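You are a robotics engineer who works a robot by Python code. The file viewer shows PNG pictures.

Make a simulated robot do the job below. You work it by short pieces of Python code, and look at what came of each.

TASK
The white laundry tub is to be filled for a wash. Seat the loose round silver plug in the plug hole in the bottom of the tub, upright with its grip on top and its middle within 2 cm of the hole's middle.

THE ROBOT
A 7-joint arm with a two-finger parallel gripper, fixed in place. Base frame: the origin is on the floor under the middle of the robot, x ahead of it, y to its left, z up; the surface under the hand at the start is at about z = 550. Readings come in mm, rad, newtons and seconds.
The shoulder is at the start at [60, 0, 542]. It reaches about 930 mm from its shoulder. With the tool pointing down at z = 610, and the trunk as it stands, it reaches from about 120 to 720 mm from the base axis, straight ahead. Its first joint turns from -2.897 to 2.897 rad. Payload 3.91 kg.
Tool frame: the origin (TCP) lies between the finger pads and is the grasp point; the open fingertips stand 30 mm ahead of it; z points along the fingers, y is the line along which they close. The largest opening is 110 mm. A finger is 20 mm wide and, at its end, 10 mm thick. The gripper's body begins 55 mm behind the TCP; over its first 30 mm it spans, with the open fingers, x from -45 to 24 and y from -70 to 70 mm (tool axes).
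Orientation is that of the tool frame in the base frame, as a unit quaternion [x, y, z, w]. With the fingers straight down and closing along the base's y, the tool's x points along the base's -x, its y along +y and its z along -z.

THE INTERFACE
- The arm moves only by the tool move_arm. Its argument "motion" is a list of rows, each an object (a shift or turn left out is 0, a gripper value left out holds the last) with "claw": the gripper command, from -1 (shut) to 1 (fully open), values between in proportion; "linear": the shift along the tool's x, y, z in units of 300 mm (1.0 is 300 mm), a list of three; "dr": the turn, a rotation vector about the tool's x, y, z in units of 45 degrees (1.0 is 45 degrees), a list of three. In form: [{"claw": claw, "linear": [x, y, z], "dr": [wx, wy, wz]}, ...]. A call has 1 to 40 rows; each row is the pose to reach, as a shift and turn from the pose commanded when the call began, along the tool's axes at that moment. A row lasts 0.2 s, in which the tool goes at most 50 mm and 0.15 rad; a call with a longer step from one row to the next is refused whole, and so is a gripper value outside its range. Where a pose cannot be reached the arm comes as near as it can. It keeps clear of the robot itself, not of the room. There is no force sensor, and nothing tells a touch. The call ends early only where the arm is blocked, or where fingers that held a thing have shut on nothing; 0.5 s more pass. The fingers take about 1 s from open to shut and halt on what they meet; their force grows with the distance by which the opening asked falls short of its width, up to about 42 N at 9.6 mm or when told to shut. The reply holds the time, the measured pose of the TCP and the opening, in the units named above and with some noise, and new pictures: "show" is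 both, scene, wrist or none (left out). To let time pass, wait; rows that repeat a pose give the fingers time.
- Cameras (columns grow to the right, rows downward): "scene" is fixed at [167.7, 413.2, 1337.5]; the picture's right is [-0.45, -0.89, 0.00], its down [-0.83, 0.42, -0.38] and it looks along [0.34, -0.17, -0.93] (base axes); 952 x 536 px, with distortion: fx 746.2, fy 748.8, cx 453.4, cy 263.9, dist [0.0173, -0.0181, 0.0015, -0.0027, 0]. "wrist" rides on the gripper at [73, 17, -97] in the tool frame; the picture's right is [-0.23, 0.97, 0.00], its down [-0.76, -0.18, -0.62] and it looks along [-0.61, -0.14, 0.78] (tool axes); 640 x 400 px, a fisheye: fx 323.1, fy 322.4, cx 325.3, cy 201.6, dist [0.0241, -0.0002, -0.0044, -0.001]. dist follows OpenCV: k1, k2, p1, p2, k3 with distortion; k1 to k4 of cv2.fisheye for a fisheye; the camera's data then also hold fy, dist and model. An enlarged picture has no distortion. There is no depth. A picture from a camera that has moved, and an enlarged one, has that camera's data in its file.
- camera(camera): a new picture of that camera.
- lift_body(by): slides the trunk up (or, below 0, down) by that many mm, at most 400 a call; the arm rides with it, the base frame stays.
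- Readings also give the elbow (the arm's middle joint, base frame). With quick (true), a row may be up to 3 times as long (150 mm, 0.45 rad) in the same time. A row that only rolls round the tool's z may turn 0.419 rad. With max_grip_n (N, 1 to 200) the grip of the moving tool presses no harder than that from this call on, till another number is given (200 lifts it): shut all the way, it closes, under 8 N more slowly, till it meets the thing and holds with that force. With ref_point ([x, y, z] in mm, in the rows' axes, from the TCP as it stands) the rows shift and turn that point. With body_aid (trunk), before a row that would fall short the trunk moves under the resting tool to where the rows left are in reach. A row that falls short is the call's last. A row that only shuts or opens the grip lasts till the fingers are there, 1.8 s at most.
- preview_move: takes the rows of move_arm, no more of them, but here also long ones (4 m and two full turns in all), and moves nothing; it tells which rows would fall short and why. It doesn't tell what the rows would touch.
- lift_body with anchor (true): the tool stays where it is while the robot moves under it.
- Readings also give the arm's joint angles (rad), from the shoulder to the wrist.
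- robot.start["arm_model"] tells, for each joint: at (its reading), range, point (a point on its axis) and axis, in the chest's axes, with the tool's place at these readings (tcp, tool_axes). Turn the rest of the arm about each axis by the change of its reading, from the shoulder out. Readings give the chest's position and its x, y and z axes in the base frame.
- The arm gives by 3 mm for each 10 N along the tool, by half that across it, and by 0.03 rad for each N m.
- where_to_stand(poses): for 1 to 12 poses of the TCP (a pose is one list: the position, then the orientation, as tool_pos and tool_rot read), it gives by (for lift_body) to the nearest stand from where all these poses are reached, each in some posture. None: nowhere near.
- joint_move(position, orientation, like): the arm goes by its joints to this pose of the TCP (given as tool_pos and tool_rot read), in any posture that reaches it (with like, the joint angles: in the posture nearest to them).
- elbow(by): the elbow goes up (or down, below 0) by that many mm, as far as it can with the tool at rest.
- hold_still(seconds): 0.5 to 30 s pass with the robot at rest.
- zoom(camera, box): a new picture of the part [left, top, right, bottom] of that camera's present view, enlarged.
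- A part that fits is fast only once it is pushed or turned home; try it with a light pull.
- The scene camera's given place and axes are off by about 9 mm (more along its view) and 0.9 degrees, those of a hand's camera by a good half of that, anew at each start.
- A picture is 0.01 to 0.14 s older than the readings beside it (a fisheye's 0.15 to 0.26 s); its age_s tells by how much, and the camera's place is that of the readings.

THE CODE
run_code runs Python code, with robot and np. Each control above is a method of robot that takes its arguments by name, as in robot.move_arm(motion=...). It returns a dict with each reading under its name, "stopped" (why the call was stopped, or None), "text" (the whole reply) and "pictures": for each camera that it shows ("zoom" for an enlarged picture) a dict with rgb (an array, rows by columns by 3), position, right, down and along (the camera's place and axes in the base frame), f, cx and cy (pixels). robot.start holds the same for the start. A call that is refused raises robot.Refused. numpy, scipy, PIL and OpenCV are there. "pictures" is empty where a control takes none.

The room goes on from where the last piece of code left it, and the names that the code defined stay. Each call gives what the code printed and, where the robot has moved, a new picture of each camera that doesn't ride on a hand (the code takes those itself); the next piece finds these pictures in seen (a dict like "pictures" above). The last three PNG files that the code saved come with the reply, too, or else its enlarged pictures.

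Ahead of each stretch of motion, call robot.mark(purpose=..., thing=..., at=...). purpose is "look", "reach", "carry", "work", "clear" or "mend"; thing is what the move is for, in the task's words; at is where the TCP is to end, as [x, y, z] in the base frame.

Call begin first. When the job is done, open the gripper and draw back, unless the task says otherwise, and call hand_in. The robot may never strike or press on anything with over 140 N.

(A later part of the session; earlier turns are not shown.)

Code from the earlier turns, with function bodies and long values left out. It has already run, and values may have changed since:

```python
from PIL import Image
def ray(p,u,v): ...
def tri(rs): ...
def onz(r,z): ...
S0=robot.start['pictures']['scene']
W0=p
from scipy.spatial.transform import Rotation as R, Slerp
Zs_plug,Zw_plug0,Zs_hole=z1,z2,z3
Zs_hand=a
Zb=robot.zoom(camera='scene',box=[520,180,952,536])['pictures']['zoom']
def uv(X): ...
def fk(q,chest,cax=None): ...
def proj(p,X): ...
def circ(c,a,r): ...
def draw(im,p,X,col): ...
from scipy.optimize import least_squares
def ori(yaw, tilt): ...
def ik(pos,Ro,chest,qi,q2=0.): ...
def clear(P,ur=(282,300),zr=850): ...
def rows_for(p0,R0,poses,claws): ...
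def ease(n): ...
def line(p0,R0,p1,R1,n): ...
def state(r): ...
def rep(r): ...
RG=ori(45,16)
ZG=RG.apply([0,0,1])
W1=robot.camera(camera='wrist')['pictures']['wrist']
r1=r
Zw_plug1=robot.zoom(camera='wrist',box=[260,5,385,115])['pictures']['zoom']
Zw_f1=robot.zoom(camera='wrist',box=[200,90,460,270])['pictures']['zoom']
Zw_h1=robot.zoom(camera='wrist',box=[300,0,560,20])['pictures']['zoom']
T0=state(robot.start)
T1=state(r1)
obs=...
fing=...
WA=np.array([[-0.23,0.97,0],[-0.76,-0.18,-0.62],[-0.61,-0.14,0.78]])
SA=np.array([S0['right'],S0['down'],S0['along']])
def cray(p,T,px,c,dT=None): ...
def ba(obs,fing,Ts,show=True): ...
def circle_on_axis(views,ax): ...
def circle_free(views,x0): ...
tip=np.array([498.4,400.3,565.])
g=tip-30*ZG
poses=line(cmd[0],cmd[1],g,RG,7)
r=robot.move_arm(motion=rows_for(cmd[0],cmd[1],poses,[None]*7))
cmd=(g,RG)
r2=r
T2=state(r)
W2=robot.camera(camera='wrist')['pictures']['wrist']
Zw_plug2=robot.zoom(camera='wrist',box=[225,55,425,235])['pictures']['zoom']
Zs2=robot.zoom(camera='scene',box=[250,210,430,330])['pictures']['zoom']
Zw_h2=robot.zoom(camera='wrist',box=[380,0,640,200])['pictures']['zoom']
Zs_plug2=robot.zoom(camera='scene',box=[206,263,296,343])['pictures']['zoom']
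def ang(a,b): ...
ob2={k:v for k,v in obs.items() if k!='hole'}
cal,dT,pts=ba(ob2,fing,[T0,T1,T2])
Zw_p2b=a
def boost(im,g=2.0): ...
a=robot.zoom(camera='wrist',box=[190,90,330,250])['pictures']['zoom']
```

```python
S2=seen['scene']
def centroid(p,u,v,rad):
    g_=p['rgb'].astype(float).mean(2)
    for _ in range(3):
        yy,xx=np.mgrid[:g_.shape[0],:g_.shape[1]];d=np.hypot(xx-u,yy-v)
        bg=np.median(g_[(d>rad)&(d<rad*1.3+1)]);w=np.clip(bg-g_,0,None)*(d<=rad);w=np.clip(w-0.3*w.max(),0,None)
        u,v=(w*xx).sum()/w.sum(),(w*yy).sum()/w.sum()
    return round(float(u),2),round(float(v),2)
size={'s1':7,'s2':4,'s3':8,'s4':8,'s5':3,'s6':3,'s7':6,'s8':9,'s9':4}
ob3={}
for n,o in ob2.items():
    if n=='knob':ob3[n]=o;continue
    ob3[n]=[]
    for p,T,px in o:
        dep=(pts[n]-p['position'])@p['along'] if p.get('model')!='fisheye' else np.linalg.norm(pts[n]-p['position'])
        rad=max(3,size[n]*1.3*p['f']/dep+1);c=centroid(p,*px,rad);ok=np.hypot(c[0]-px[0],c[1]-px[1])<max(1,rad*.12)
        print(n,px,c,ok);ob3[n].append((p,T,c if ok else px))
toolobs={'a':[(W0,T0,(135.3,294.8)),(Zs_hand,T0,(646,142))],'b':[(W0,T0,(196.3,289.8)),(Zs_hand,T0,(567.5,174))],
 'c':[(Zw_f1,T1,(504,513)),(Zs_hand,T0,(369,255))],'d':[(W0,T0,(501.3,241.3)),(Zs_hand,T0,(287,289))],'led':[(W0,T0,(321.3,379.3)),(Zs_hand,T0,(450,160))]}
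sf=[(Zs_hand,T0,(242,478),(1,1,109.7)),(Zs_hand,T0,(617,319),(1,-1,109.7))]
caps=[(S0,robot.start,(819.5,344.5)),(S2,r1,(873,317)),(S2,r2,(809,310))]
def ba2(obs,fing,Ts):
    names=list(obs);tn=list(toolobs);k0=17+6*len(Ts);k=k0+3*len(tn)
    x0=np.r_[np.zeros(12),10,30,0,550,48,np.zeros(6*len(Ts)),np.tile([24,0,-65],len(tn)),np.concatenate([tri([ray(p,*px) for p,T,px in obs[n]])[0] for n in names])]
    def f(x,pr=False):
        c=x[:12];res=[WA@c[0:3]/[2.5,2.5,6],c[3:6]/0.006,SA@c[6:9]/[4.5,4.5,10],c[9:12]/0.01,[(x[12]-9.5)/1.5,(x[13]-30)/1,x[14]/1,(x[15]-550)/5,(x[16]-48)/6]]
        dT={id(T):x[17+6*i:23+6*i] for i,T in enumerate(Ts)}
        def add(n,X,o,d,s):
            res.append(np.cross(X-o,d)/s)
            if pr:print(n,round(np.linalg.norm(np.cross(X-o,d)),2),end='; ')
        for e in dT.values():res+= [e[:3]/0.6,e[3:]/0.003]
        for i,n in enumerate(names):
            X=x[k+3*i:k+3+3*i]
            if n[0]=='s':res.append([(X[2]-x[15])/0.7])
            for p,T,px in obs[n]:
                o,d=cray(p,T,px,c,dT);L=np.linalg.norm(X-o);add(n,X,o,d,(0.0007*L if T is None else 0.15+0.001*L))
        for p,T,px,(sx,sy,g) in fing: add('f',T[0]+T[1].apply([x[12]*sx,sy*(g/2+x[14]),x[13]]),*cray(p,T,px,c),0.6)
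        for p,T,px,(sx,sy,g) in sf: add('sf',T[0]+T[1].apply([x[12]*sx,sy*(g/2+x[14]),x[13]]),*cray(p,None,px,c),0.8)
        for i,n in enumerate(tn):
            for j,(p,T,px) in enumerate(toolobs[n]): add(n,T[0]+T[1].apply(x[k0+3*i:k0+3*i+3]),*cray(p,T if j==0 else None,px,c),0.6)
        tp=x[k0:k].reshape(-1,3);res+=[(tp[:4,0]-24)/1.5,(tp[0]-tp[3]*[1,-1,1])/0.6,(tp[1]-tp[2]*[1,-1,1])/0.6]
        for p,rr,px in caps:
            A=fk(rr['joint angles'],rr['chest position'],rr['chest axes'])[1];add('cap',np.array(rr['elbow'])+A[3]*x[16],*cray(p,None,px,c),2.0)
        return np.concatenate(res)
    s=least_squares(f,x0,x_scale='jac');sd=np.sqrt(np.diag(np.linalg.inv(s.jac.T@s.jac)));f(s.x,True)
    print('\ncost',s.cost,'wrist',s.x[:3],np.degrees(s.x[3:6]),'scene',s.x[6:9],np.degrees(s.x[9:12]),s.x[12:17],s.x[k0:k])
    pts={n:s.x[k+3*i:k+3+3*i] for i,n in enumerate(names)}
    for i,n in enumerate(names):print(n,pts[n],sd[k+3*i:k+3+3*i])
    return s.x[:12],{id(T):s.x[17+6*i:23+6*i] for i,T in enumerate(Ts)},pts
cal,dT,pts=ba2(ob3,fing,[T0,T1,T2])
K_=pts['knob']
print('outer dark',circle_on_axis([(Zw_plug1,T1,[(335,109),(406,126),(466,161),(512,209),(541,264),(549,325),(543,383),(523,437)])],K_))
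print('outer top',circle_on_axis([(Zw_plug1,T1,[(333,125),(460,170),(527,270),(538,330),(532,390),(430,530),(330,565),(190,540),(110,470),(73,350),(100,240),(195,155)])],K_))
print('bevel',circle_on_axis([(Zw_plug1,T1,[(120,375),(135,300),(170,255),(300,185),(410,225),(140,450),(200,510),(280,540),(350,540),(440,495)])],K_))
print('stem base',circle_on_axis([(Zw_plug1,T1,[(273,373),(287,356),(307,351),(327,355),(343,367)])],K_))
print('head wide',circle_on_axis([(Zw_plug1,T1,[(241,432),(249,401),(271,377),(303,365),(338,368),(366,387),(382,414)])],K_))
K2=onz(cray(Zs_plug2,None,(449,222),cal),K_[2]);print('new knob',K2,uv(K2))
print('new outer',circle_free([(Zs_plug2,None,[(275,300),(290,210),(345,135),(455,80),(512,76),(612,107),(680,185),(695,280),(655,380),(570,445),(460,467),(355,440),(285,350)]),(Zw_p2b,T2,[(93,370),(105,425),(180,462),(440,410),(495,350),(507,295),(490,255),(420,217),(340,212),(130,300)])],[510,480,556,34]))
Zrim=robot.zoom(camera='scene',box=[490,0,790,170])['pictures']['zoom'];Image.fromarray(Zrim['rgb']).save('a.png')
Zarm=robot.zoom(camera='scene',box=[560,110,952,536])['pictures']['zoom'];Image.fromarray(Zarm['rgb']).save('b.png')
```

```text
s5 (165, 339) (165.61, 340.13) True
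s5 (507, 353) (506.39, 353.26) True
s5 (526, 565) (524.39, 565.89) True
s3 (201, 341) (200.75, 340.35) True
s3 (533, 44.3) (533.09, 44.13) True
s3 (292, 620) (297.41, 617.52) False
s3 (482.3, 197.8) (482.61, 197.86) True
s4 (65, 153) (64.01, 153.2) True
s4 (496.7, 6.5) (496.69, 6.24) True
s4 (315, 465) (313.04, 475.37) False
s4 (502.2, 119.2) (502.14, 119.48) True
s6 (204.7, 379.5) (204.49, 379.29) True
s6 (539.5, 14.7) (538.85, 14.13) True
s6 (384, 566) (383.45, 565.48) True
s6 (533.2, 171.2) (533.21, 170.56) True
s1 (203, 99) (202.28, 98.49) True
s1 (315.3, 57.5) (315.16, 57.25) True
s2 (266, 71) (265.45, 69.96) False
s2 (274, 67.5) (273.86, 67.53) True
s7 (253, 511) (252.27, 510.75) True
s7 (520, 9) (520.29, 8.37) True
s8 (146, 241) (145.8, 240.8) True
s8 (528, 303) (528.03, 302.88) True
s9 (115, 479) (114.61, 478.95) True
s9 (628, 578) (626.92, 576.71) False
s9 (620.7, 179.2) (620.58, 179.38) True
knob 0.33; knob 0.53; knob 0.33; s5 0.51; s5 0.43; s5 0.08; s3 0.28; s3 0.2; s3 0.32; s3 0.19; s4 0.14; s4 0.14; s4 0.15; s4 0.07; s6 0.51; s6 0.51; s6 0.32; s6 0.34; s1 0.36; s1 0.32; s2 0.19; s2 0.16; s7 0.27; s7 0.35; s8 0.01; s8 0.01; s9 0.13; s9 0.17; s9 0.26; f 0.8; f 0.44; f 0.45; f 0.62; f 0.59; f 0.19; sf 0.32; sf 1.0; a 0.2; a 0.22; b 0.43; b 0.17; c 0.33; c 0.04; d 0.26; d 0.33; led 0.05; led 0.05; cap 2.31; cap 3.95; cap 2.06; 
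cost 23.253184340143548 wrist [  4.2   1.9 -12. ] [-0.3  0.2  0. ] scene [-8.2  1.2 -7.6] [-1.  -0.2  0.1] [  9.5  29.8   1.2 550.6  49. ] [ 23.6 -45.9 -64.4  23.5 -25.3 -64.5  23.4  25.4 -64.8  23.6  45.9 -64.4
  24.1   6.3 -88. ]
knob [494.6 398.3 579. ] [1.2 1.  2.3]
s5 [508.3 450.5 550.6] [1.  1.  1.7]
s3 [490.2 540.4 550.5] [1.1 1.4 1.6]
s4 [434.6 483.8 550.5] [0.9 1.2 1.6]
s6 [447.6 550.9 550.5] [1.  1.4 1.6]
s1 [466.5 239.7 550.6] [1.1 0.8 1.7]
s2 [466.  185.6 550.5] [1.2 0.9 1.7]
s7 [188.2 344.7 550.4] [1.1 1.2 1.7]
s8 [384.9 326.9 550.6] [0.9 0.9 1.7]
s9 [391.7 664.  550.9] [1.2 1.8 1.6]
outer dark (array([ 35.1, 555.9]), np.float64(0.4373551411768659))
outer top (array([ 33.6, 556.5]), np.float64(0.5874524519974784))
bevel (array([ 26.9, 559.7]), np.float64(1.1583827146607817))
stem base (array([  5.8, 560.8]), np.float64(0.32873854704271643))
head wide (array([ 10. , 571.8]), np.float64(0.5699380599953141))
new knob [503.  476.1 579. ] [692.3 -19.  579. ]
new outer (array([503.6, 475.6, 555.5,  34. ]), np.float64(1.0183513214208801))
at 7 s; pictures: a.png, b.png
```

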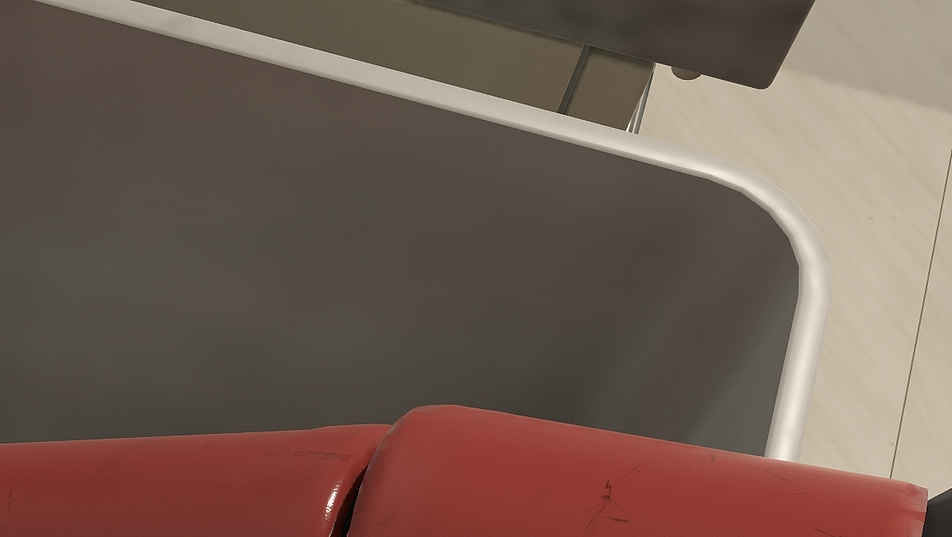

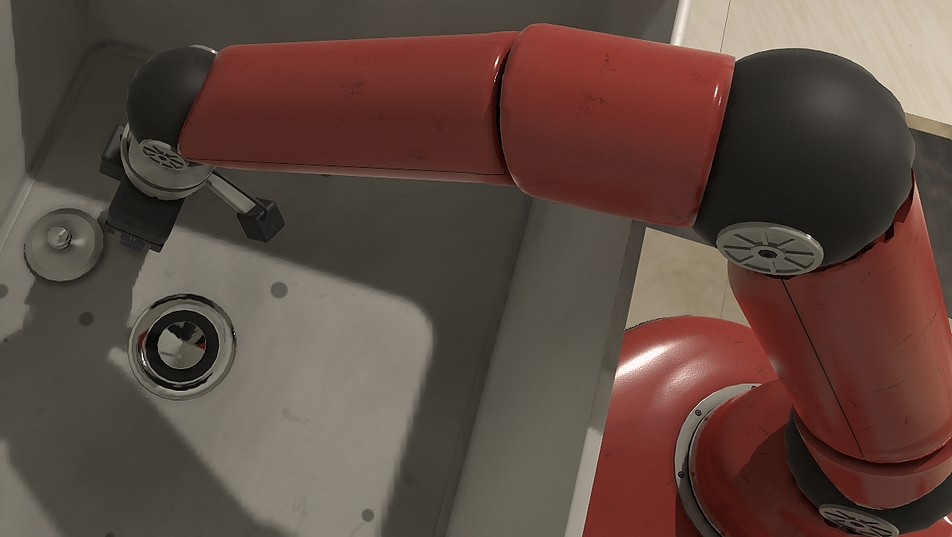

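```python
for zz in (835,845,850,855,865):
    print(zz,'scene side in/out',[round(uv(onz(cray(Zrim,None,a,cal),zz))[1],1) for a in [(65,2),(155,2),(620,157),(630,133)]],'near in/out',[round(uv(onz(cray(Zrim,None,a,cal),zz))[0],1) for a in [(767,450),(800,455)]],[round(uv(onz(cray(Zb,None,a,cal),zz))[0],1) for a in [(490,530),(511,530)]])
    print('   wrist',[uv(onz(cray(W0,T0,a,cal,dT),zz))[:2] for a in [(1,201),(1,209),(60,236),(60,244),(120,267),(120,274)]])
def segd(r_,a,b):
    o,d=r_;X=a+np.outer(np.linspace(0,1,200),b-a);D=np.linalg.norm(np.cross(X-o,d),axis=1);return round(D.min(),1),round(D.argmin()/199,2)
P=fk(r2['joint angles'],r2['chest position'],r2['chest axes'])[0];print('elbow model-read',P[3]-r2['elbow'])
for n,a,b,L in [('fore',4,5,[(480,33),(480,184),(260,44),(260,169)]),('fore0',3,4,[(560,26),(560,203),(700,51),(680,225)]),('elbow',3,3,[(800,49),(914,150),(880,78),(700,238)]),('upper',2,3,[(730,295),(780,385),(920,200),(948,320)])]:
    print(n,[segd(cray(Zarm,None,px,cal),P[a],P[b]) for px in L])
print('far wall bottom',[uv(onz(cray(S0,None,a,cal),555)) for a in [(222,248),(82,530)]])
def clear(P,ur=(283,294),zr=851):
    out=[]
    for a,b,r in [(2,3,48),(3,3,50),(3,4,43),(4,5,40)]:
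        X=np.array([uv(P[a]+(P[b]-P[a])*s) for s in np.linspace(0,1,60)])-[1.5,0,3]
        sl=np.clip(zr-X[:,2],0,None)*0.085
        du=np.maximum(np.maximum(ur[0]+sl-X[:,0],X[:,0]-ur[1]-sl),0);dz=np.clip(X[:,2]-zr,0,None)
        out.append(np.hypot(du,dz).min()-r)
    return np.array(out)
qn=np.array(r2['joint angles']);ch=r2['chest position'];print('now',clear(P))
for tilt in (20,24,26,28,30,32,35):
    for n,tp,yaw in [('plug',[504,477,568],45),('hole',[380,421,572],45),('hole',[380,421,572],15),('hole',[380,421,572],0),('hole',[380,421,572],85)]:
        Ro=ori(yaw,tilt);pos=np.array(tp)-30*Ro.apply([0,0,1])
        q,e=ik(pos,Ro,ch,qn,0.08);P=fk(q,ch)[0]
        print(tilt,n,yaw,np.round(q,2).tolist(),round(e,1),clear(P))
```

```text
835 scene side in/out [np.float64(-265.3), np.float64(-273.2), np.float64(-263.1), np.float64(-271.6)] near in/out [np.float64(291.5), np.float64(283.5)] [np.float64(291.4), np.float64(283.1)]
   wrist [array([ 310.7, -281.8]), array([ 308.6, -292. ]), array([ 369.9, -282. ]), array([ 369.3, -292.2]), array([ 420.7, -282.9]), array([ 421.3, -292. ])]
845 scene side in/out [np.float64(-256.3), np.float64(-264.0), np.float64(-254.1), np.float64(-262.4)] near in/out [np.float64(293.8), np.float64(286.0)] [np.float64(293.7), np.float64(285.6)]
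   wrist [array([ 322.7, -265.2]), array([ 320.8, -274.6]), array([ 377.2, -265.3]), array([ 376.6, -274.7]), array([ 423.8, -266.2]), array([ 424.4, -274.6])]
850 scene side in/out [np.float64(-251.8), np.float64(-259.4), np.float64(-249.6), np.float64(-257.9)] near in/out [np.float64(294.9), np.float64(287.2)] [np.float64(294.9), np.float64(286.8)]
   wrist [array([ 328.7, -256.8]), array([ 326.9, -265.8]), array([ 380.8, -257. ]), array([ 380.2, -266. ]), array([ 425.4, -257.8]), array([ 426. , -265.8])]
855 scene side in/out [np.float64(-247.3), np.float64(-254.8), np.float64(-245.1), np.float64(-253.3)] near in/out [np.float64(296.1), np.float64(288.4)] [np.float64(296.0), np.float64(288.1)]
   wrist [array([ 334.7, -248.5]), array([ 333. , -257.1]), array([ 384.4, -248.7]), array([ 383.9, -257.2]), array([ 426.9, -249.4]), array([ 427.5, -257.1])]
865 scene side in/out [np.float64(-238.3), np.float64(-245.7), np.float64(-236.2), np.float64(-244.2)] near in/out [np.float64(298.4), np.float64(290.9)] [np.float64(298.3), np.float64(290.6)]
   wrist [array([ 346.7, -231.9]), array([ 345.2, -239.6]), array([ 391.7, -232. ]), array([ 391.2, -239.7]), array([ 430.1, -232.7]), array([ 430.6, -239.6])]
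elbow model-read [-2.4 -1.4 -3.3]
fore [(np.float64(38.4), np.float64(0.13)), (np.float64(38.7), np.float64(0.12)), (np.float64(37.4), np.float64(0.74)), (np.float64(37.6), np.float64(0.74))]
fore0 [(np.float64(41.7), np.float64(0.97)), (np.float64(42.6), np.float64(0.81)), (np.float64(41.3), np.float64(0.42)), (np.float64(39.9), np.float64(0.33))]
elbow [(np.float64(50.3), np.float64(0.0)), (np.float64(48.0), np.float64(0.0)), (np.float64(49.9), np.float64(0.0)), (np.float64(52.3), np.float64(0.0))]
upper [(np.float64(50.5), np.float64(0.67)), (np.float64(49.9), np.float64(0.22)), (np.float64(45.8), np.float64(0.81)), (np.float64(46.2), np.float64(0.34))]
far wall bottom [array([752. , -69.3, 555. ]), array([751.2, 244.6, 555. ])]
now [29.5 43.5 33.8 55.4]
20 plug 45 [-0.77, 0.62, 0.08, 1.44, -0.09, 0.74, 0.1] 0.0 [-10.1  10.7  16.2  78.1]
20 hole 45 [-0.88, 0.32, 0.08, 1.92, -0.15, 0.57, 0.27] 0.0 [ 86.1 100.6  40.4  30.2]
20 hole 15 [-0.96, 0.36, 0.08, 1.85, -0.41, 0.72, 1.05] 0.0 [74.4 88.  38.  34.2]
20 hole 0 [-0.99, 0.4, 0.08, 1.79, -0.46, 0.83, 1.35] 0.0 [63.3 76.1 37.2 38.2]
20 hole 85 [-0.76, 0.35, 0.08, 1.87, 0.3, 0.67, -0.86] 0.0 [75.8 89.9 39.8 37. ]
24 plug 45 [-0.77, 0.58, 0.08, 1.51, -0.1, 0.63, 0.12] 0.0 [ 0.6 18.8 21.5 69.8]
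24 hole 45 [-0.88, 0.29, 0.08, 1.97, -0.2, 0.47, 0.33] 0.0 [ 93.8 108.9  40.   22. ]
24 hole 15 [-0.98, 0.34, 0.08, 1.9, -0.53, 0.67, 1.17] 0.0 [80.  93.7 35.9 27.6]
24 hole 0 [-1.02, 0.39, 0.08, 1.82, -0.57, 0.81, 1.46] 0.0 [66.9 79.6 34.4 33. ]
24 hole 85 [-0.74, 0.33, 0.08, 1.92, 0.42, 0.6, -0.98] 0.0 [81.6 96.  37.8 31. ]
26 plug 45 [-0.77, 0.57, 0.08, 1.55, -0.11, 0.57, 0.12] 0.0 [ 5.3 22.6 23.3 65.9]
26 hole 45 [-0.88, 0.28, 0.08, 2.0, -0.24, 0.42, 0.36] 0.0 [ 97.2 112.6  39.7  17.7]
26 hole 15 [-0.99, 0.34, 0.08, 1.92, -0.6, 0.65, 1.24] 0.0 [82.4 96.2 34.9 24. ]
26 hole 0 [-1.03, 0.39, 0.08, 1.84, -0.62, 0.8, 1.52] 0.0 [68.3 80.9 32.7 30.2]
26 hole 85 [-0.73, 0.32, 0.08, 1.94, 0.48, 0.57, -1.05] 0.0 [84.1 98.6 36.7 27.8]
28 plug 45 [-0.77, 0.56, 0.08, 1.59, -0.13, 0.52, 0.14] 0.0 [ 9.8 26.2 24.7 62.1]
28 hole 45 [-0.89, 0.27, 0.08, 2.03, -0.28, 0.37, 0.41] 0.0 [100.4 116.   39.2  13.1]
28 hole 15 [-1.0, 0.33, 0.08, 1.94, -0.67, 0.63, 1.32] 0.0 [84.4 98.3 33.8 20.3]
28 hole 0 [-1.04, 0.38, 0.08, 1.86, -0.68, 0.79, 1.57] 0.0 [69.4 82.  30.9 27.3]
28 hole 85 [-0.72, 0.31, 0.08, 1.96, 0.56, 0.55, -1.13] 0.0 [ 86.3 101.   35.6  24.5]
30 plug 45 [-0.77, 0.54, 0.08, 1.62, -0.14, 0.46, 0.15] 0.0 [13.8 29.7 25.5 58.4]
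30 hole 45 [-0.89, 0.26, 0.08, 2.06, -0.34, 0.32, 0.47] 0.0 [103.2 119.1  38.6   8.5]
30 hole 15 [-1.02, 0.33, 0.08, 1.96, -0.74, 0.61, 1.39] 0.0 [ 86.2 100.2  32.7  16.6]
30 hole 0 [-1.06, 0.38, 0.08, 1.87, -0.74, 0.79, 1.63] 0.0 [70.3 82.8 29.1 24.4]
30 hole 85 [-0.71, 0.31, 0.08, 1.99, 0.65, 0.53, -1.22] 0.0 [ 88.2 103.   34.4  21.1]
32 plug 45 [-0.77, 0.53, 0.08, 1.65, -0.16, 0.4, 0.17] 0.0 [17.5 32.9 26.  54.9]
32 hole 45 [-0.89, 0.25, 0.08, 2.09, -0.43, 0.27, 0.56] 0.0 [105.7 121.9  37.9   3.8]
32 hole 15 [-1.03, 0.32, 0.08, 1.98, -0.82, 0.6, 1.47] 0.0 [ 87.8 101.7  31.4  12.7]
32 hole 0 [-1.07, 0.38, 0.08, 1.89, -0.8, 0.79, 1.69] 0.0 [71.  83.4 27.1 21.3]
32 hole 85 [-0.7, 0.3, 0.08, 2.01, 0.74, 0.51, -1.31] 0.0 [ 89.8 104.7  33.2  17.7]
35 plug 45 [-0.77, 0.52, 0.08, 1.7, -0.2, 0.32, 0.21] 0.0 [22.3 37.2 25.9 49.8]
35 hole 45 [-0.89, 0.24, 0.08, 2.13, -0.63, 0.21, 0.76] 0.0 [108.8 125.3  36.8  -3.4]
35 hole 15 [-1.04, 0.32, 0.08, 2.01, -0.95, 0.59, 1.6] 0.0 [ 89.5 103.5  29.2   6.8]
35 hole 0 [-1.09, 0.38, 0.08, 1.91, -0.88, 0.79, 1.78] 0.0 [71.5 83.7 24.  16.7]
35 hole 85 [-0.68, 0.3, 0.08, 2.04, 0.89, 0.49, -1.47] 0.0 [ 91.7 106.6  31.   12.4]
at 7 s; pictures: none, as the robot has not moved
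```

```python
clear.__defaults__=((288,297),858)
for tilt in (30,32,34):
    for n,tp,yaw in [('plug',[505,478,568],45),('plug',[505,478,568],55),('plug',[505,478,568],62),('hole',[380,421,572],90),('hole',[380,421,572],100),('hole',[380,421,572],110),('hole',[380,421,572],120)]:
        Ro=ori(yaw,tilt);pos=np.array(tp)-30*Ro.apply([0,0,1])
        q,e=ik(pos,Ro,ch,qn,0.08);P=fk(q,ch)[0]
        print(tilt,n,yaw,np.round(q,2).tolist(),round(e,1),clear(P),[round(clear(fk(ik(pos,Ro,ch,q,s)[0],ch)[0]).min(),1) for s in (-.3,-.1,.3)])
# did the plug turn as it slid?
def angs(p,L,c):return [round(float(np.degrees(np.arctan2(*(onz(cray(p,None,a,cal),556)[:2]-c[:2])[::-1]))%15),1) for a in L]
print([round(float(np.degrees(np.arctan2(*(onz(cray(Zw_plug1,T1,a,cal,dT),556)[:2]-K_[:2])[::-1]))),1) for a in [(335,109),(406,126),(466,161),(512,209),(541,264),(549,325),(543,383),(523,437)]])
Image.fromarray(np.vstack([boost(Zs_plug['rgb'],1.6),boost(Zs_plug2['rgb'],1.6)])).save('a.png')
```

```text
30 plug 45 [-0.77, 0.55, 0.08, 1.61, -0.14, 0.46, 0.15] 0.0 [12.1 23.1 17.6 53.3] [np.float64(11.4), np.float64(12.7), np.float64(9.2)]
30 plug 55 [-0.73, 0.55, 0.08, 1.61, 0.1, 0.47, -0.24] 0.0 [11.2 22.2 17.3 54. ] [np.float64(9.2), np.float64(11.1), np.float64(9.0)]
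30 plug 62 [-0.71, 0.56, 0.08, 1.59, 0.24, 0.5, -0.5] 0.0 [ 8.6 19.8 16.2 55.7] [np.float64(5.7), np.float64(8.2), np.float64(6.9)]
30 hole 90 [-0.69, 0.32, 0.08, 1.96, 0.66, 0.58, -1.32] 0.0 [84.8 95.5 26.2 16.8] [np.float64(16.8), np.float64(17.0), np.float64(16.2)]
30 hole 100 [-0.66, 0.36, 0.08, 1.91, 0.67, 0.7, -1.5] 0.0 [73.7 83.6 25.2 22.9] [np.float64(23.3), np.float64(23.3), np.float64(21.8)]
30 hole 110 [-0.65, 0.4, 0.08, 1.84, 0.65, 0.81, -1.64] 0.0 [60.7 70.  25.6 28.9] [np.float64(25.3), np.float64(26.0), np.float64(24.0)]
30 hole 120 [-0.64, 0.45, 0.08, 1.77, 0.62, 0.92, -1.77] 0.0 [46.3 55.3 24.9 34.3] [np.float64(24.4), np.float64(25.3), np.float64(22.9)]
32 plug 45 [-0.77, 0.53, 0.08, 1.65, -0.16, 0.41, 0.17] 0.0 [15.9 26.5 18.1 49.6] [np.float64(15.3), np.float64(16.5), np.float64(13.0)]
32 plug 55 [-0.73, 0.54, 0.08, 1.64, 0.13, 0.42, -0.27] 0.0 [14.9 25.5 17.8 50.4] [np.float64(12.9), np.float64(14.9), np.float64(12.8)]
32 plug 62 [-0.7, 0.55, 0.08, 1.63, 0.29, 0.45, -0.55] 0.0 [12.2 23.  16.8 52.1] [np.float64(9.2), np.float64(11.7), np.float64(10.6)]
32 hole 90 [-0.68, 0.32, 0.08, 1.98, 0.75, 0.57, -1.41] 0.0 [86.2 96.9 24.8 13.7] [np.float64(13.9), np.float64(13.9), np.float64(12.9)]
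32 hole 100 [-0.65, 0.36, 0.08, 1.92, 0.74, 0.69, -1.57] 0.0 [74.4 84.3 23.4 20.4] [np.float64(21.0), np.float64(20.9), np.float64(19.2)]
32 hole 110 [-0.63, 0.4, 0.08, 1.85, 0.71, 0.81, -1.7] 0.0 [60.7 70.  24.  26.9] [np.float64(23.8), np.float64(24.4), np.float64(22.3)]
32 hole 120 [-0.62, 0.45, 0.08, 1.78, 0.66, 0.93, -1.81] 0.0 [45.6 54.5 23.4 32.9] [np.float64(23.1), np.float64(23.9), np.float64(21.3)]
34 plug 45 [-0.77, 0.52, 0.08, 1.68, -0.18, 0.35, 0.2] 0.0 [19.3 29.6 18.2 46.1] [np.float64(15.6), np.float64(17.9), np.float64(16.4)]
34 plug 55 [-0.73, 0.53, 0.08, 1.67, 0.17, 0.36, -0.31] 0.0 [18.3 28.6 17.9 46.9] [np.float64(15.8), np.float64(17.8), np.float64(15.7)]
34 plug 62 [-0.7, 0.54, 0.08, 1.66, 0.36, 0.41, -0.62] 0.0 [15.5 25.9 17.  48.7] [np.float64(12.4), np.float64(14.9), np.float64(14.0)]
34 hole 90 [-0.67, 0.32, 0.08, 2.01, 0.83, 0.56, -1.5] 0.0 [87.3 98.  23.2 10.5] [np.float64(10.9), np.float64(10.9), np.float64(9.7)]
34 hole 100 [-0.64, 0.36, 0.08, 1.94, 0.81, 0.69, -1.64] 0.0 [74.9 84.8 21.5 17.8] [np.float64(18.7), np.float64(18.4), np.float64(16.5)]
34 hole 110 [-0.62, 0.4, 0.08, 1.87, 0.76, 0.81, -1.75] 0.0 [60.5 69.7 22.2 24.9] [np.float64(22.2), np.float64(22.7), np.float64(20.4)]
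34 hole 120 [-0.61, 0.45, 0.08, 1.79, 0.71, 0.94, -1.86] 0.0 [44.6 53.4 21.9 31.5] [np.float64(21.7), np.float64(22.4), np.float64(19.6)]
[-153.8, -169.2, 175.6, 160.7, 146.2, 131.6, 117.1, 102.4]
at 7 s; pictures: a.png
```

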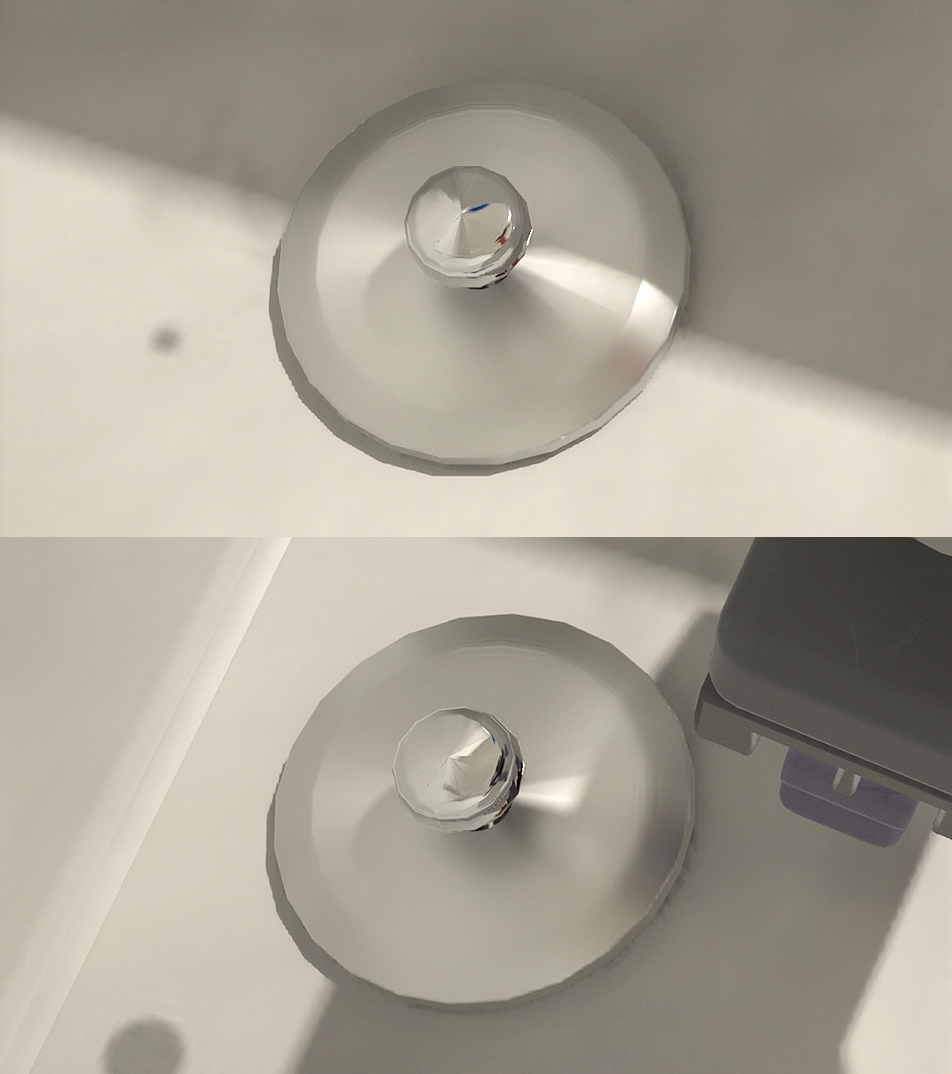

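```python
def bez(pts_,R0,R1,n,ref):
    # path of a tool-fixed point ref along a Bezier curve
    from math import comb
    sl=Slerp([0,1],R.concatenate([R0,R1]));m=len(pts_)-1;out=[]
    for s in ease(n):
        X=sum(comb(m,i)*s**i*(1-s)**(m-i)*np.array(pts_[i],float) for i in range(m+1));Rr=sl(min(s,1.))
        out.append((X-Rr.apply(ref),Rr))
    return out
def check(poses,rr):
    q=np.array(rr['joint angles']);q3=q[2];m=[]
    for pp,Rr in poses:
        q,e=ik(pp,Rr,rr['chest position'],q,q3);m.append(round(float(clear(fk(q,rr['chest position'])[0]).min())))
    return m
KN=np.array([503.3,475.9,572.5]);REF=np.array([1.5,0,25.])
RG2=ori(52,32);ZG2=RG2.apply([0,0,1])
a0=cmd[0]+cmd[1].apply(REF);a1=KN-26*ZG2
poses=bez([a0,a0*0.6+a1*0.4+[-6,0,14],a1],cmd[1],RG2,7,REF)
m=check(poses,r2);print(m)
rows=rows_for(cmd[0],cmd[1],poses,[-0.15]*7)
print(robot.preview_move(motion=rows)['text'])
assert min(m)>15
robot.mark(purpose='mend',thing='silver plug',at=(KN-RG2.apply(REF)).tolist())
r=robot.move_arm(motion=rows);rep(r)
cmd=poses[-1];r3=r;T3=state(r)
print(T3[0]-cmd[0],(T3[1]*RG2.inv()).as_rotvec(degrees=True))
W3=robot.camera(camera='wrist')['pictures']['wrist'];Image.fromarray(W3['rgb']).resize((1280,800),Image.LANCZOS).save('b.png')
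Zw_plug3=robot.zoom(camera='wrist',box=[245,70,405,220])['pictures']['zoom'];Image.fromarray(boost(Zw_plug3['rgb'],1.3)).save('a.png')
```

```text
[26, 28, 29, 30, 29, 28, 28]
every row is in reach
t: 9.2
tool_pos: [487.0, 455.7, 617.6]
tool_rot: [-0.421, 0.864, 0.122, 0.247]
finger_gap: 46.5
joint angles: [-0.682, 0.471, 0.154, 1.677, -0.021, 0.44, -0.091]
elbow: [212.8, 131.7, 946.2]
joints allow a turn about the tool's z of: [3.84, -3.665]
trunk travel left (down, up): [-187.0, 3.0]
chest position: [0.6, 2.2, 630.8]
chest axes: [[1.0, 0.0, -0.0018], [0.0, 1.0, -0.0032], [0.0018, 0.0032, 1.0]]
clear [37.5 46.9 28.4 44.3]
[-0.4  0.1  1.1] [0.1 0.1 0. ]
at 9 s; pictures: scene, b.png, a.png
```

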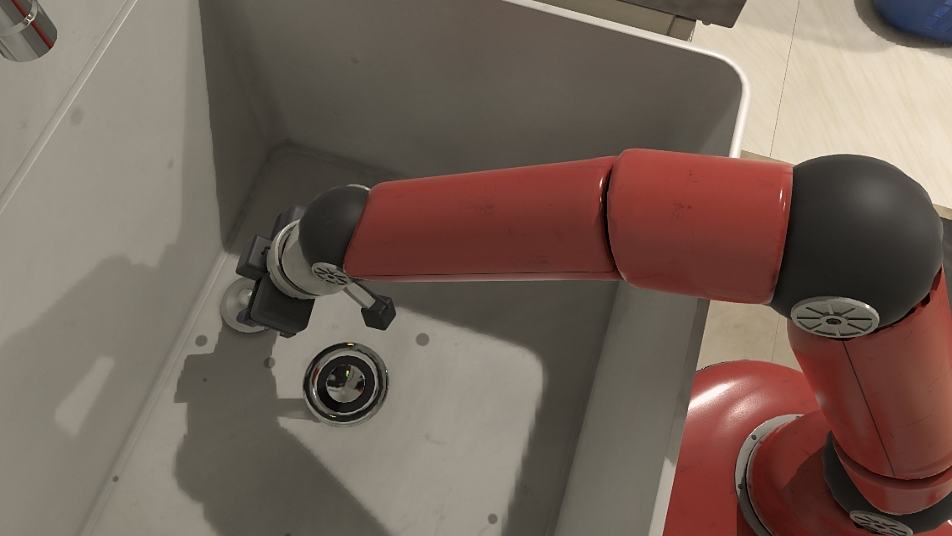

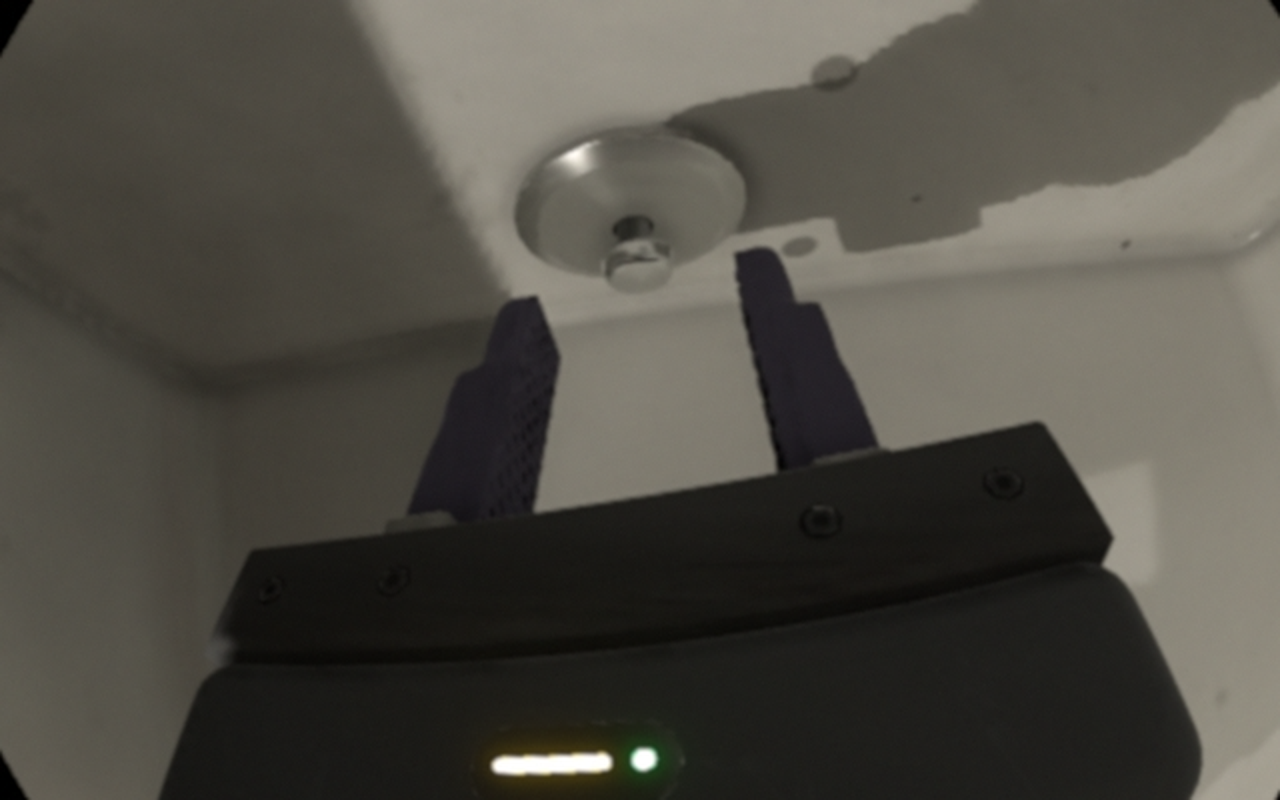

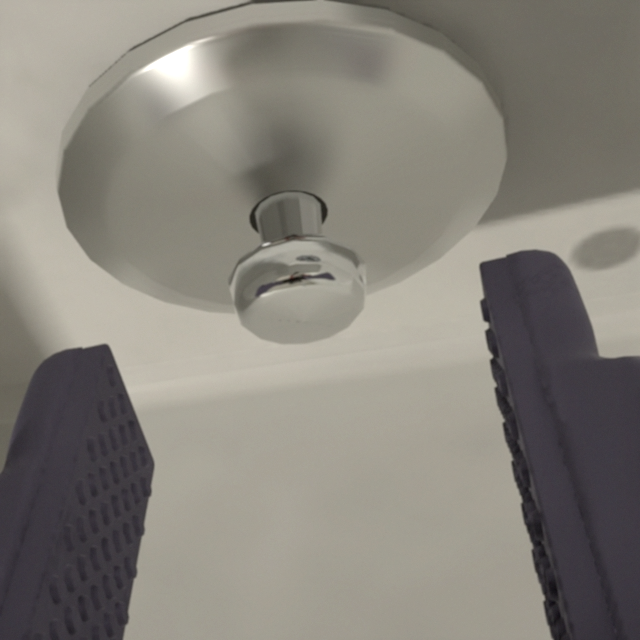

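```python
ob3['s4'].append((W3,T3,(416.7,36.2)));ob3['s3'].append((Zw_plug3,T3,(607,247)));ob3['s6'].append((W3,T3,centroid(W3,458,99,3)));ob3['s9'].append((W3,T3,centroid(W3,563,122,3)))
ob3['knob2']=[(Zs_plug2,None,(449,222)),(Zw_plug3,T3,(300,316))]
fing2=fing+[(Zw_plug3,T3,(108,344),(1,-1,46.5)),(Zw_plug3,T3,(155,466),(-1,-1,46.5)),(Zw_plug3,T3,(479,262),(1,1,46.5))]
cal,dT,pts=ba2(ob3,fing2,[T0,T1,T2,T3])
K2=pts['knob2']
print('outer',circle_free([(Zs_plug2,None,[(275,300),(290,210),(345,135),(455,80),(512,76),(612,107),(680,185),(695,280),(655,380),(570,445),(460,467),(355,440),(285,350)]),(Zw_plug3,T3,[(58,190),(67,227),(118,281),(160,299),(225,312),(400,280),(440,256),(497,197),(507,160),(485,85),(385,26),(260,25),(135,73),(65,150)])],[510,480,556,34]))
print('stem base',circle_on_axis([(Zw_plug3,T3,[(250,218),(256,202),(270,193),(290,190),(315,195),(327,210)])],K2))
print('head wide',circle_on_axis([(Zw_plug3,T3,[(229,283),(238,263),(260,246),(293,237),(327,239),(355,252),(367,270)])],K2))
print('head top',circle_on_axis([(Zw_plug3,T3,[(243,325),(262,339),(290,344),(320,340),(347,328),(363,310)])],K2))
e=dT[id(T3)];print(e[:3],np.degrees(e[3:]))
print('knob in tool',T3[1].inv().apply(R.from_rotvec(-e[3:]).apply(K2-[0,0,7.2]-T3[0]-e[:3])))
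FL=[(Zs_hole,None,[(242,290),(265,185),(360,78),(480,44),(620,90),(707,240),(680,375),(590,470),(465,502),(330,455)]),(Zw_h2,T2,[(405,25),(285,75),(180,188),(118,300),(100,400),(125,470),(180,490),(290,440),(400,325),(465,160),(466,85)]),(Zw_h1,T1,[(222,5),(187,95),(174,200),(192,295),(260,352),(320,350),(400,308),(480,222),(540,100),(558,15)])]
print('flange',circle_free(FL,[380,423,550,45]))
print('black',circle_free([(Zs_hole,None,[(317,265),(350,175),(440,120),(485,114),(575,148),(633,270),(600,362),(510,417),(465,424),(372,390)]),(Zw_h2,T2,[(343,169),(303,174),(215,240),(160,325),(145,405),(165,445),(200,454),(270,415),(340,335),(380,230),(371,187)]),(Zw_h1,T1,[(305,3),(257,75),(230,175),(232,235),(270,288),(300,298),(345,288),(420,230),(472,125),(485,50)])],[380,423,550,30]))
print('centre',circle_free([(Zs_hole,None,[(370,265),(392,205),(480,164),(540,187),(579,268),(555,328),(467,367),(407,345)]),(Zw_h2,T2,[(307,240),(255,260),(200,320),(179,380),(190,418),(215,426),(265,403),(310,350),(334,280),(328,252)]),(Zw_h1,T1,[(395,23),(335,48),(285,120),(271,190),(290,245),(320,256),(375,235),(425,160),(441,90),(425,38)])],[380,423,550,20]))
print('apex',tri([cray(Zs_hole,None,(472,263),cal),cray(Zw_h1,T1,(342,163),cal,dT),cray(Zw_h2,T2,(248,360),cal,dT)]))
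```

```text
knob 0.31; knob 0.47; knob 0.3; s5 0.49; s5 0.4; s5 0.06; s3 0.37; s3 0.2; s3 0.26; s3 0.22; s3 0.13; s4 0.06; s4 0.12; s4 0.24; s4 0.03; s4 0.17; s6 0.54; s6 0.53; s6 0.31; s6 0.37; s6 0.1; s1 0.33; s1 0.3; s2 0.2; s2 0.17; s7 0.26; s7 0.34; s8 0.01; s8 0.0; s9 0.16; s9 0.29; s9 0.17; s9 0.27; knob2 0.25; knob2 0.08; f 1.31; f 0.81; f 1.0; f 0.13; f 0.22; f 0.37; f 1.18; f 0.83; f 1.36; sf 0.02; sf 0.92; a 0.25; a 0.18; b 0.47; b 0.13; c 0.41; c 0.07; d 0.17; d 0.29; led 0.11; led 0.11; cap 2.47; cap 4.26; cap 2.12; 
cost 32.69927357033403 wrist [  3.6   1.9 -11.7] [-0.3  0.2  0. ] scene [-7.9  1.2 -7.7] [-1.  -0.2  0. ] [  9.6  30.    1.1 550.3  49.1] [ 23.3 -45.8 -64.2  23.3 -25.2 -64.4  23.2  25.4 -64.7  23.3  45.9 -64.2
  24.    6.4 -87.8]
knob [495.  398.4 579. ] [1.1 0.9 2.1]
s5 [508.7 450.7 550.3] [0.9 0.9 1.4]
s3 [490.7 540.6 550.2] [0.9 1.2 1.3]
s4 [435.1 484.1 550.1] [0.7 1.  1.3]
s6 [448.2 551.1 550.2] [0.8 1.3 1.3]
s1 [466.9 239.9 550.3] [1.  0.8 1.5]
s2 [466.3 185.7 550.2] [1.1 0.9 1.5]
s7 [188.6 345.1 550.1] [1.  1.1 1.5]
s8 [385.3 327.1 550.3] [0.8 0.8 1.5]
s9 [392.5 664.3 550.7] [1.  1.6 1.3]
knob2 [504.9 476.3 576.2] [1.1 1.  1.3]
outer (array([504. , 476. , 555. ,  33.9]), np.float64(1.052031544123956))
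stem base (array([  5.9, 558.5]), np.float64(0.39837060987284456))
head wide (array([ 10.2, 569.9]), np.float64(0.4759261310785057))
head top (array([  9. , 575.5]), np.float64(0.42293376341688216))
[-0.2  0.4  0.3] [0.  0.  0.1]
knob in tool [ 3.  -2.  55.8]
flange (array([377.1, 420.4, 551.7,  45.6]), np.float64(1.5160319665874482))
black (array([377.4, 420.5, 550.8,  30.8]), np.float64(1.4868134141108058))
centre (array([377.4, 420.5, 553.7,  20.4]), np.float64(0.7427498111589586))
apex (array([378.9, 421. , 553.7]), [1.3549802114796037, 1.8950878311914339, 1.6245897201096238])
at 9 s; pictures: none, as the robot has not moved
```

```python
KN=np.array([504.4,476.1,570.6])
a0=cmd[0]+cmd[1].apply(REF)
poses=bez([a0,KN],cmd[1],RG2,5,REF)
m=check(poses,r3);print(m);assert min(m)>10
robot.mark(purpose='reach',thing='silver plug',at=poses[-1][0].tolist())
r=robot.move_arm(motion=rows_for(cmd[0],cmd[1],poses,[None]*5));rep(r)
cmd=poses[-1];r4=r;T4=state(r)
print(T4[0]-cmd[0],(T4[1]*RG2.inv()).as_rotvec(degrees=True))
Zw_plug4=robot.zoom(camera='wrist',box=[245,90,405,240])['pictures']['zoom'];Image.fromarray(boost(Zw_plug4['rgb'],1.3)).save('a.png')
Zs4=robot.zoom(camera='scene',box=[206,263,296,343])['pictures']['zoom'];Image.fromarray(boost(Zs4['rgb'],1.3)).save('b.png')
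```

```text
[26, 24, 20, 15, 13]
t: 10.4
tool_pos: [497.0, 465.2, 593.8]
tool_rot: [-0.421, 0.864, 0.122, 0.247]
finger_gap: 46.5
joint angles: [-0.689, 0.532, 0.147, 1.646, -0.03, 0.408, -0.087]
elbow: [225.2, 146.6, 932.8]
joints allow a turn about the tool's z of: [3.84, -3.665]
trunk travel left (down, up): [-187.0, 3.0]
chest position: [1.0, 1.9, 630.5]
chest axes: [[1.0, 0.0, -0.0019], [0.0, 1.0, -0.0034], [0.0019, 0.0034, 1.0]]
clear [16.9 27.2 18.4 49.3]
[-0.  -1.5  1.2] [0.1 0.1 0. ]
at 10 s; pictures: scene, a.png, b.png
```

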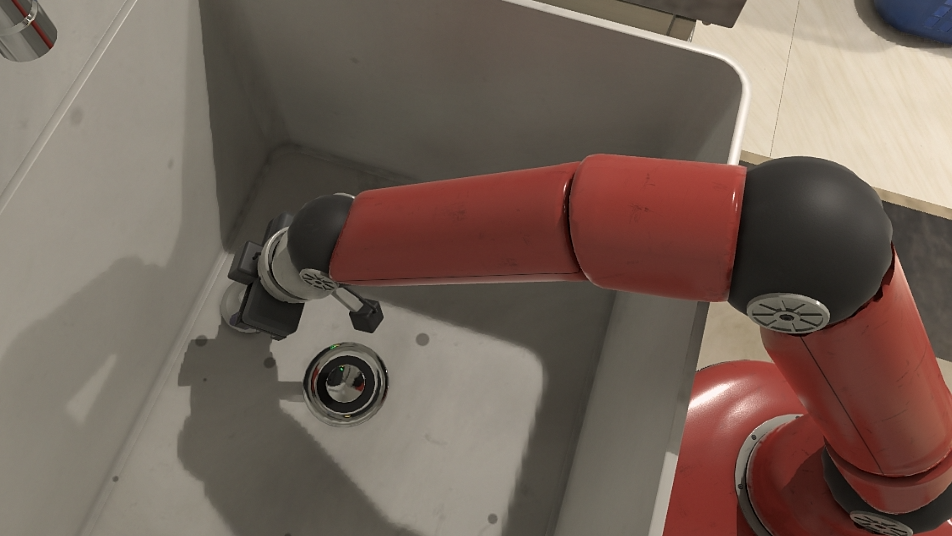

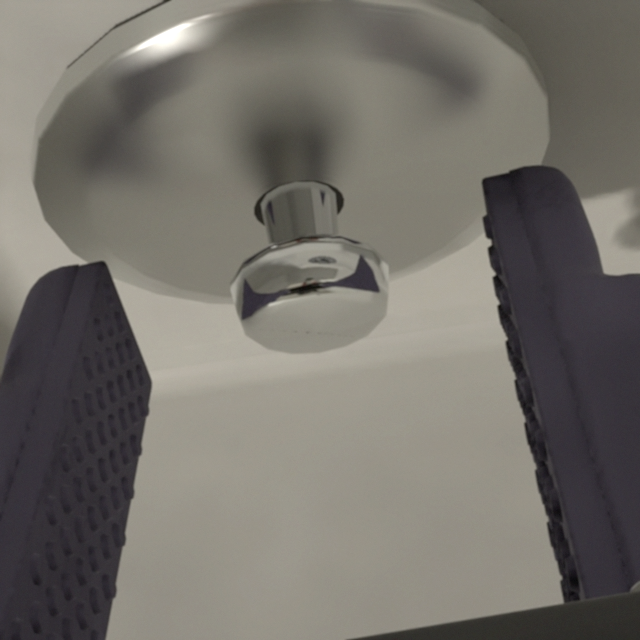

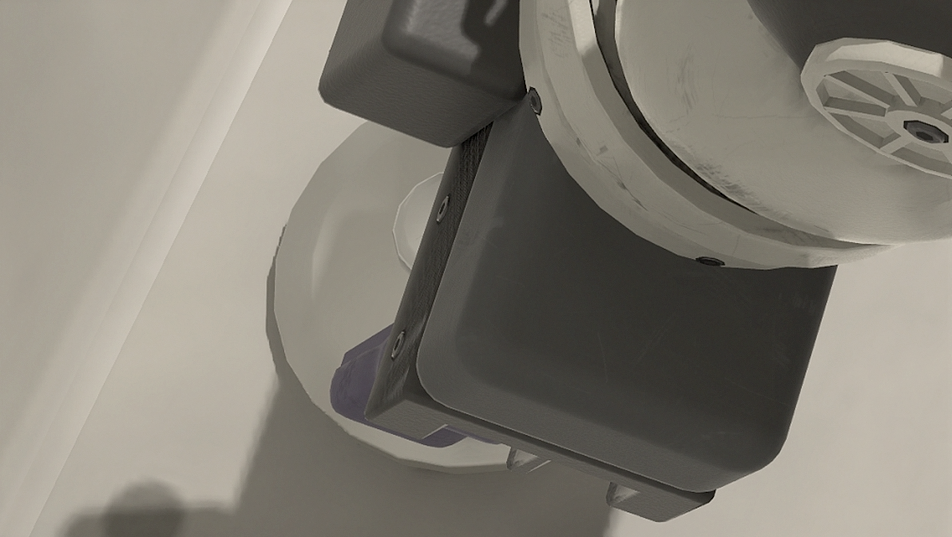

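```python
p1=cmd[0]+RG2.apply([1.5,0,0])
robot.mark(purpose='reach',thing='silver plug',at=p1.tolist())
r=robot.move_arm(motion=rows_for(cmd[0],cmd[1],[(p1,RG2)]*2,[-0.4,-1]),max_grip_n=22);rep(r)
cmd=(p1,RG2);r5=r;T5=state(r)
print(T5[0]-cmd[0],(T5[1]*RG2.inv()).as_rotvec(degrees=True))
Zw_plug5=robot.zoom(camera='wrist',box=[235,75,415,235])['pictures']['zoom'];Image.fromarray(boost(Zw_plug5['rgb'],1.3)).save('a.png')
Zs5=robot.zoom(camera='scene',box=[206,263,296,343])['pictures']['zoom'];Image.fromarray(boost(Zs5['rgb'],1.3)).save('b.png')
```

```text
t: 12.2
tool_pos: [497.1, 465.0, 593.3]
tool_rot: [-0.421, 0.864, 0.12, 0.248]
finger_gap: 19.7
joint angles: [-0.696, 0.532, 0.14, 1.648, -0.035, 0.407, -0.082]
elbow: [229.5, 147.4, 933.7]
joints allow a turn about the tool's z of: [3.84, -3.665]
trunk travel left (down, up): [-187.0, 3.0]
chest position: [1.0, 1.9, 630.5]
chest axes: [[1.0, 0.0, -0.0019], [0.0, 1.0, -0.0033], [0.0019, 0.0033, 1.0]]
clear [16.8 27.1 18.3 49.2]
[ 0.9 -0.7  1.5] [-0.1 -0.1 -0.1]
at 12 s; pictures: scene, a.png, b.png
```

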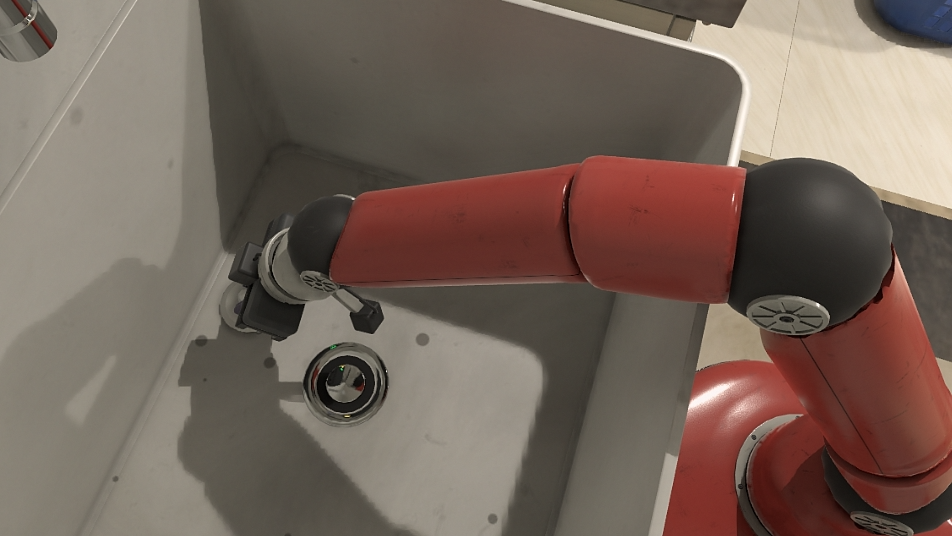

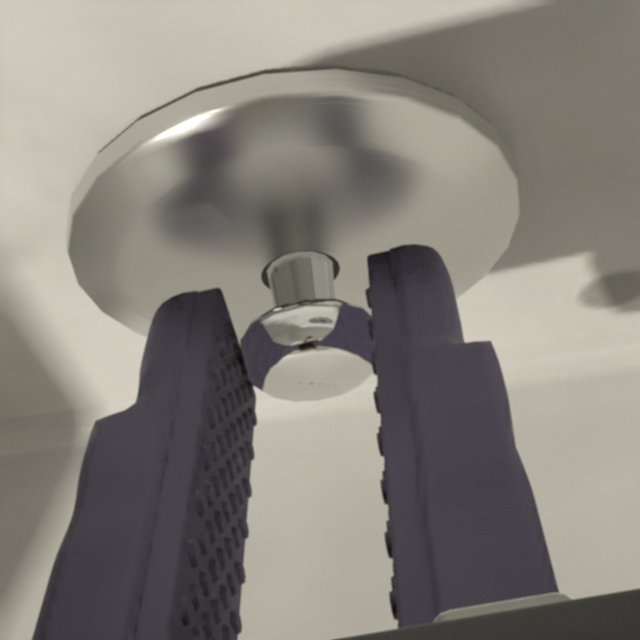

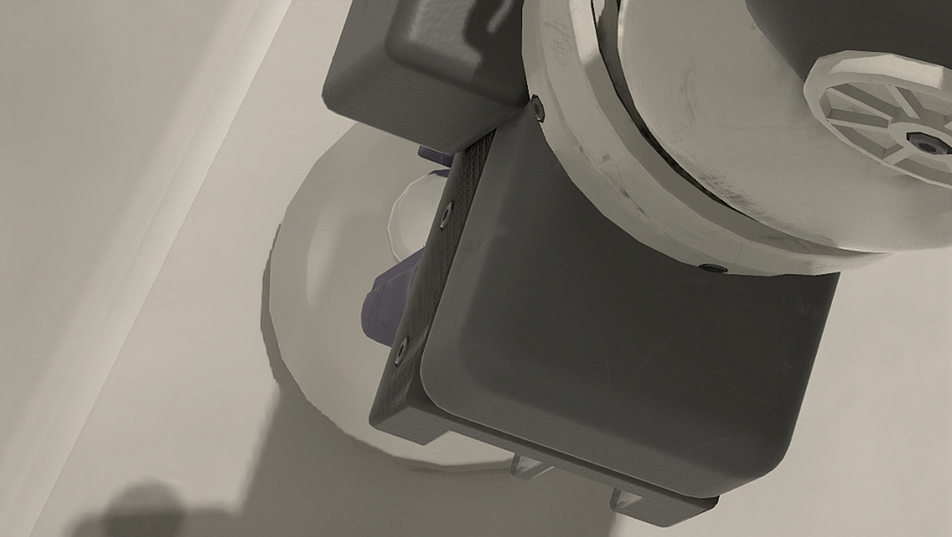

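```python
REF2=RG2.inv().apply(np.array([505.0,476.5,570.3])-[496.6,464.9,593.1]);print(REF2)
HOLE=np.array([377.5,420.5])
RP=ori(104,32)
a0=cmd[0]+cmd[1].apply(REF2);zg=a0[2]
a3=np.r_[HOLE,zg+20]
poses=bez([a0,a0+[-12,-6,48],a3+[22,10,28],a3],cmd[1],RP,13,REF2)
m=check(poses,r5);print(m);assert min(m)>12
rows=rows_for(cmd[0],cmd[1],poses,[None]*13)
pv=robot.preview_move(motion=rows)['text'];print(pv);assert 'every row is in reach' in pv
robot.mark(purpose='carry',thing='silver plug',at=(poses[-1][0]-[0,0,19]).tolist())
r=robot.move_arm(motion=rows);rep(r)
cmd=poses[-1];r6=r;T6=state(r)
print(T6[0]-cmd[0],(T6[1]*RP.inv()).as_rotvec(degrees=True))
Zw6=robot.zoom(camera='wrist',box=[205,35,445,235])['pictures']['zoom'];Image.fromarray(boost(Zw6['rgb'],1.3)).save('a.png')
Zs6=robot.zoom(camera='scene',box=[296,334,396,434])['pictures']['zoom'];Image.fromarray(boost(Zs6['rgb'],1.3)).save('b.png')
Zw6b=robot.zoom(camera='wrist',box=[235,75,415,235])['pictures']['zoom'];Image.fromarray(boost(Zw6b['rgb'],1.3)).save('c.png')
```

```text
[-0.1  0.5 26.9]
[15, 19, 23, 27, 31, 34, 36, 34, 31, 28, 27, 26, 26]
every row is in reach
t: 15.3
tool_pos: [381.2, 405.8, 613.0]
tool_rot: [0.755, -0.594, -0.218, -0.171]
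finger_gap: 19.7
joint angles: [-0.051, 0.459, 0.836, 1.894, 0.237, 0.635, -1.203]
elbow: [244.5, 37.3, 955.8]
joints allow a turn about the tool's z of: [4.712, -2.967]
trunk travel left (down, up): [-187.0, 3.0]
chest position: [1.8, 2.3, 632.4]
chest axes: [[1.0, 0.0, -0.0019], [0.0, 1.0, -0.0025], [0.0019, 0.0025, 1.0]]
clear [74.2 79.4 20.7 19. ]
[-0.3 -0.9  1.2] [ 0.2  0.1 -0.4]
at 15 s; pictures: scene, a.png, b.png, c.png
```

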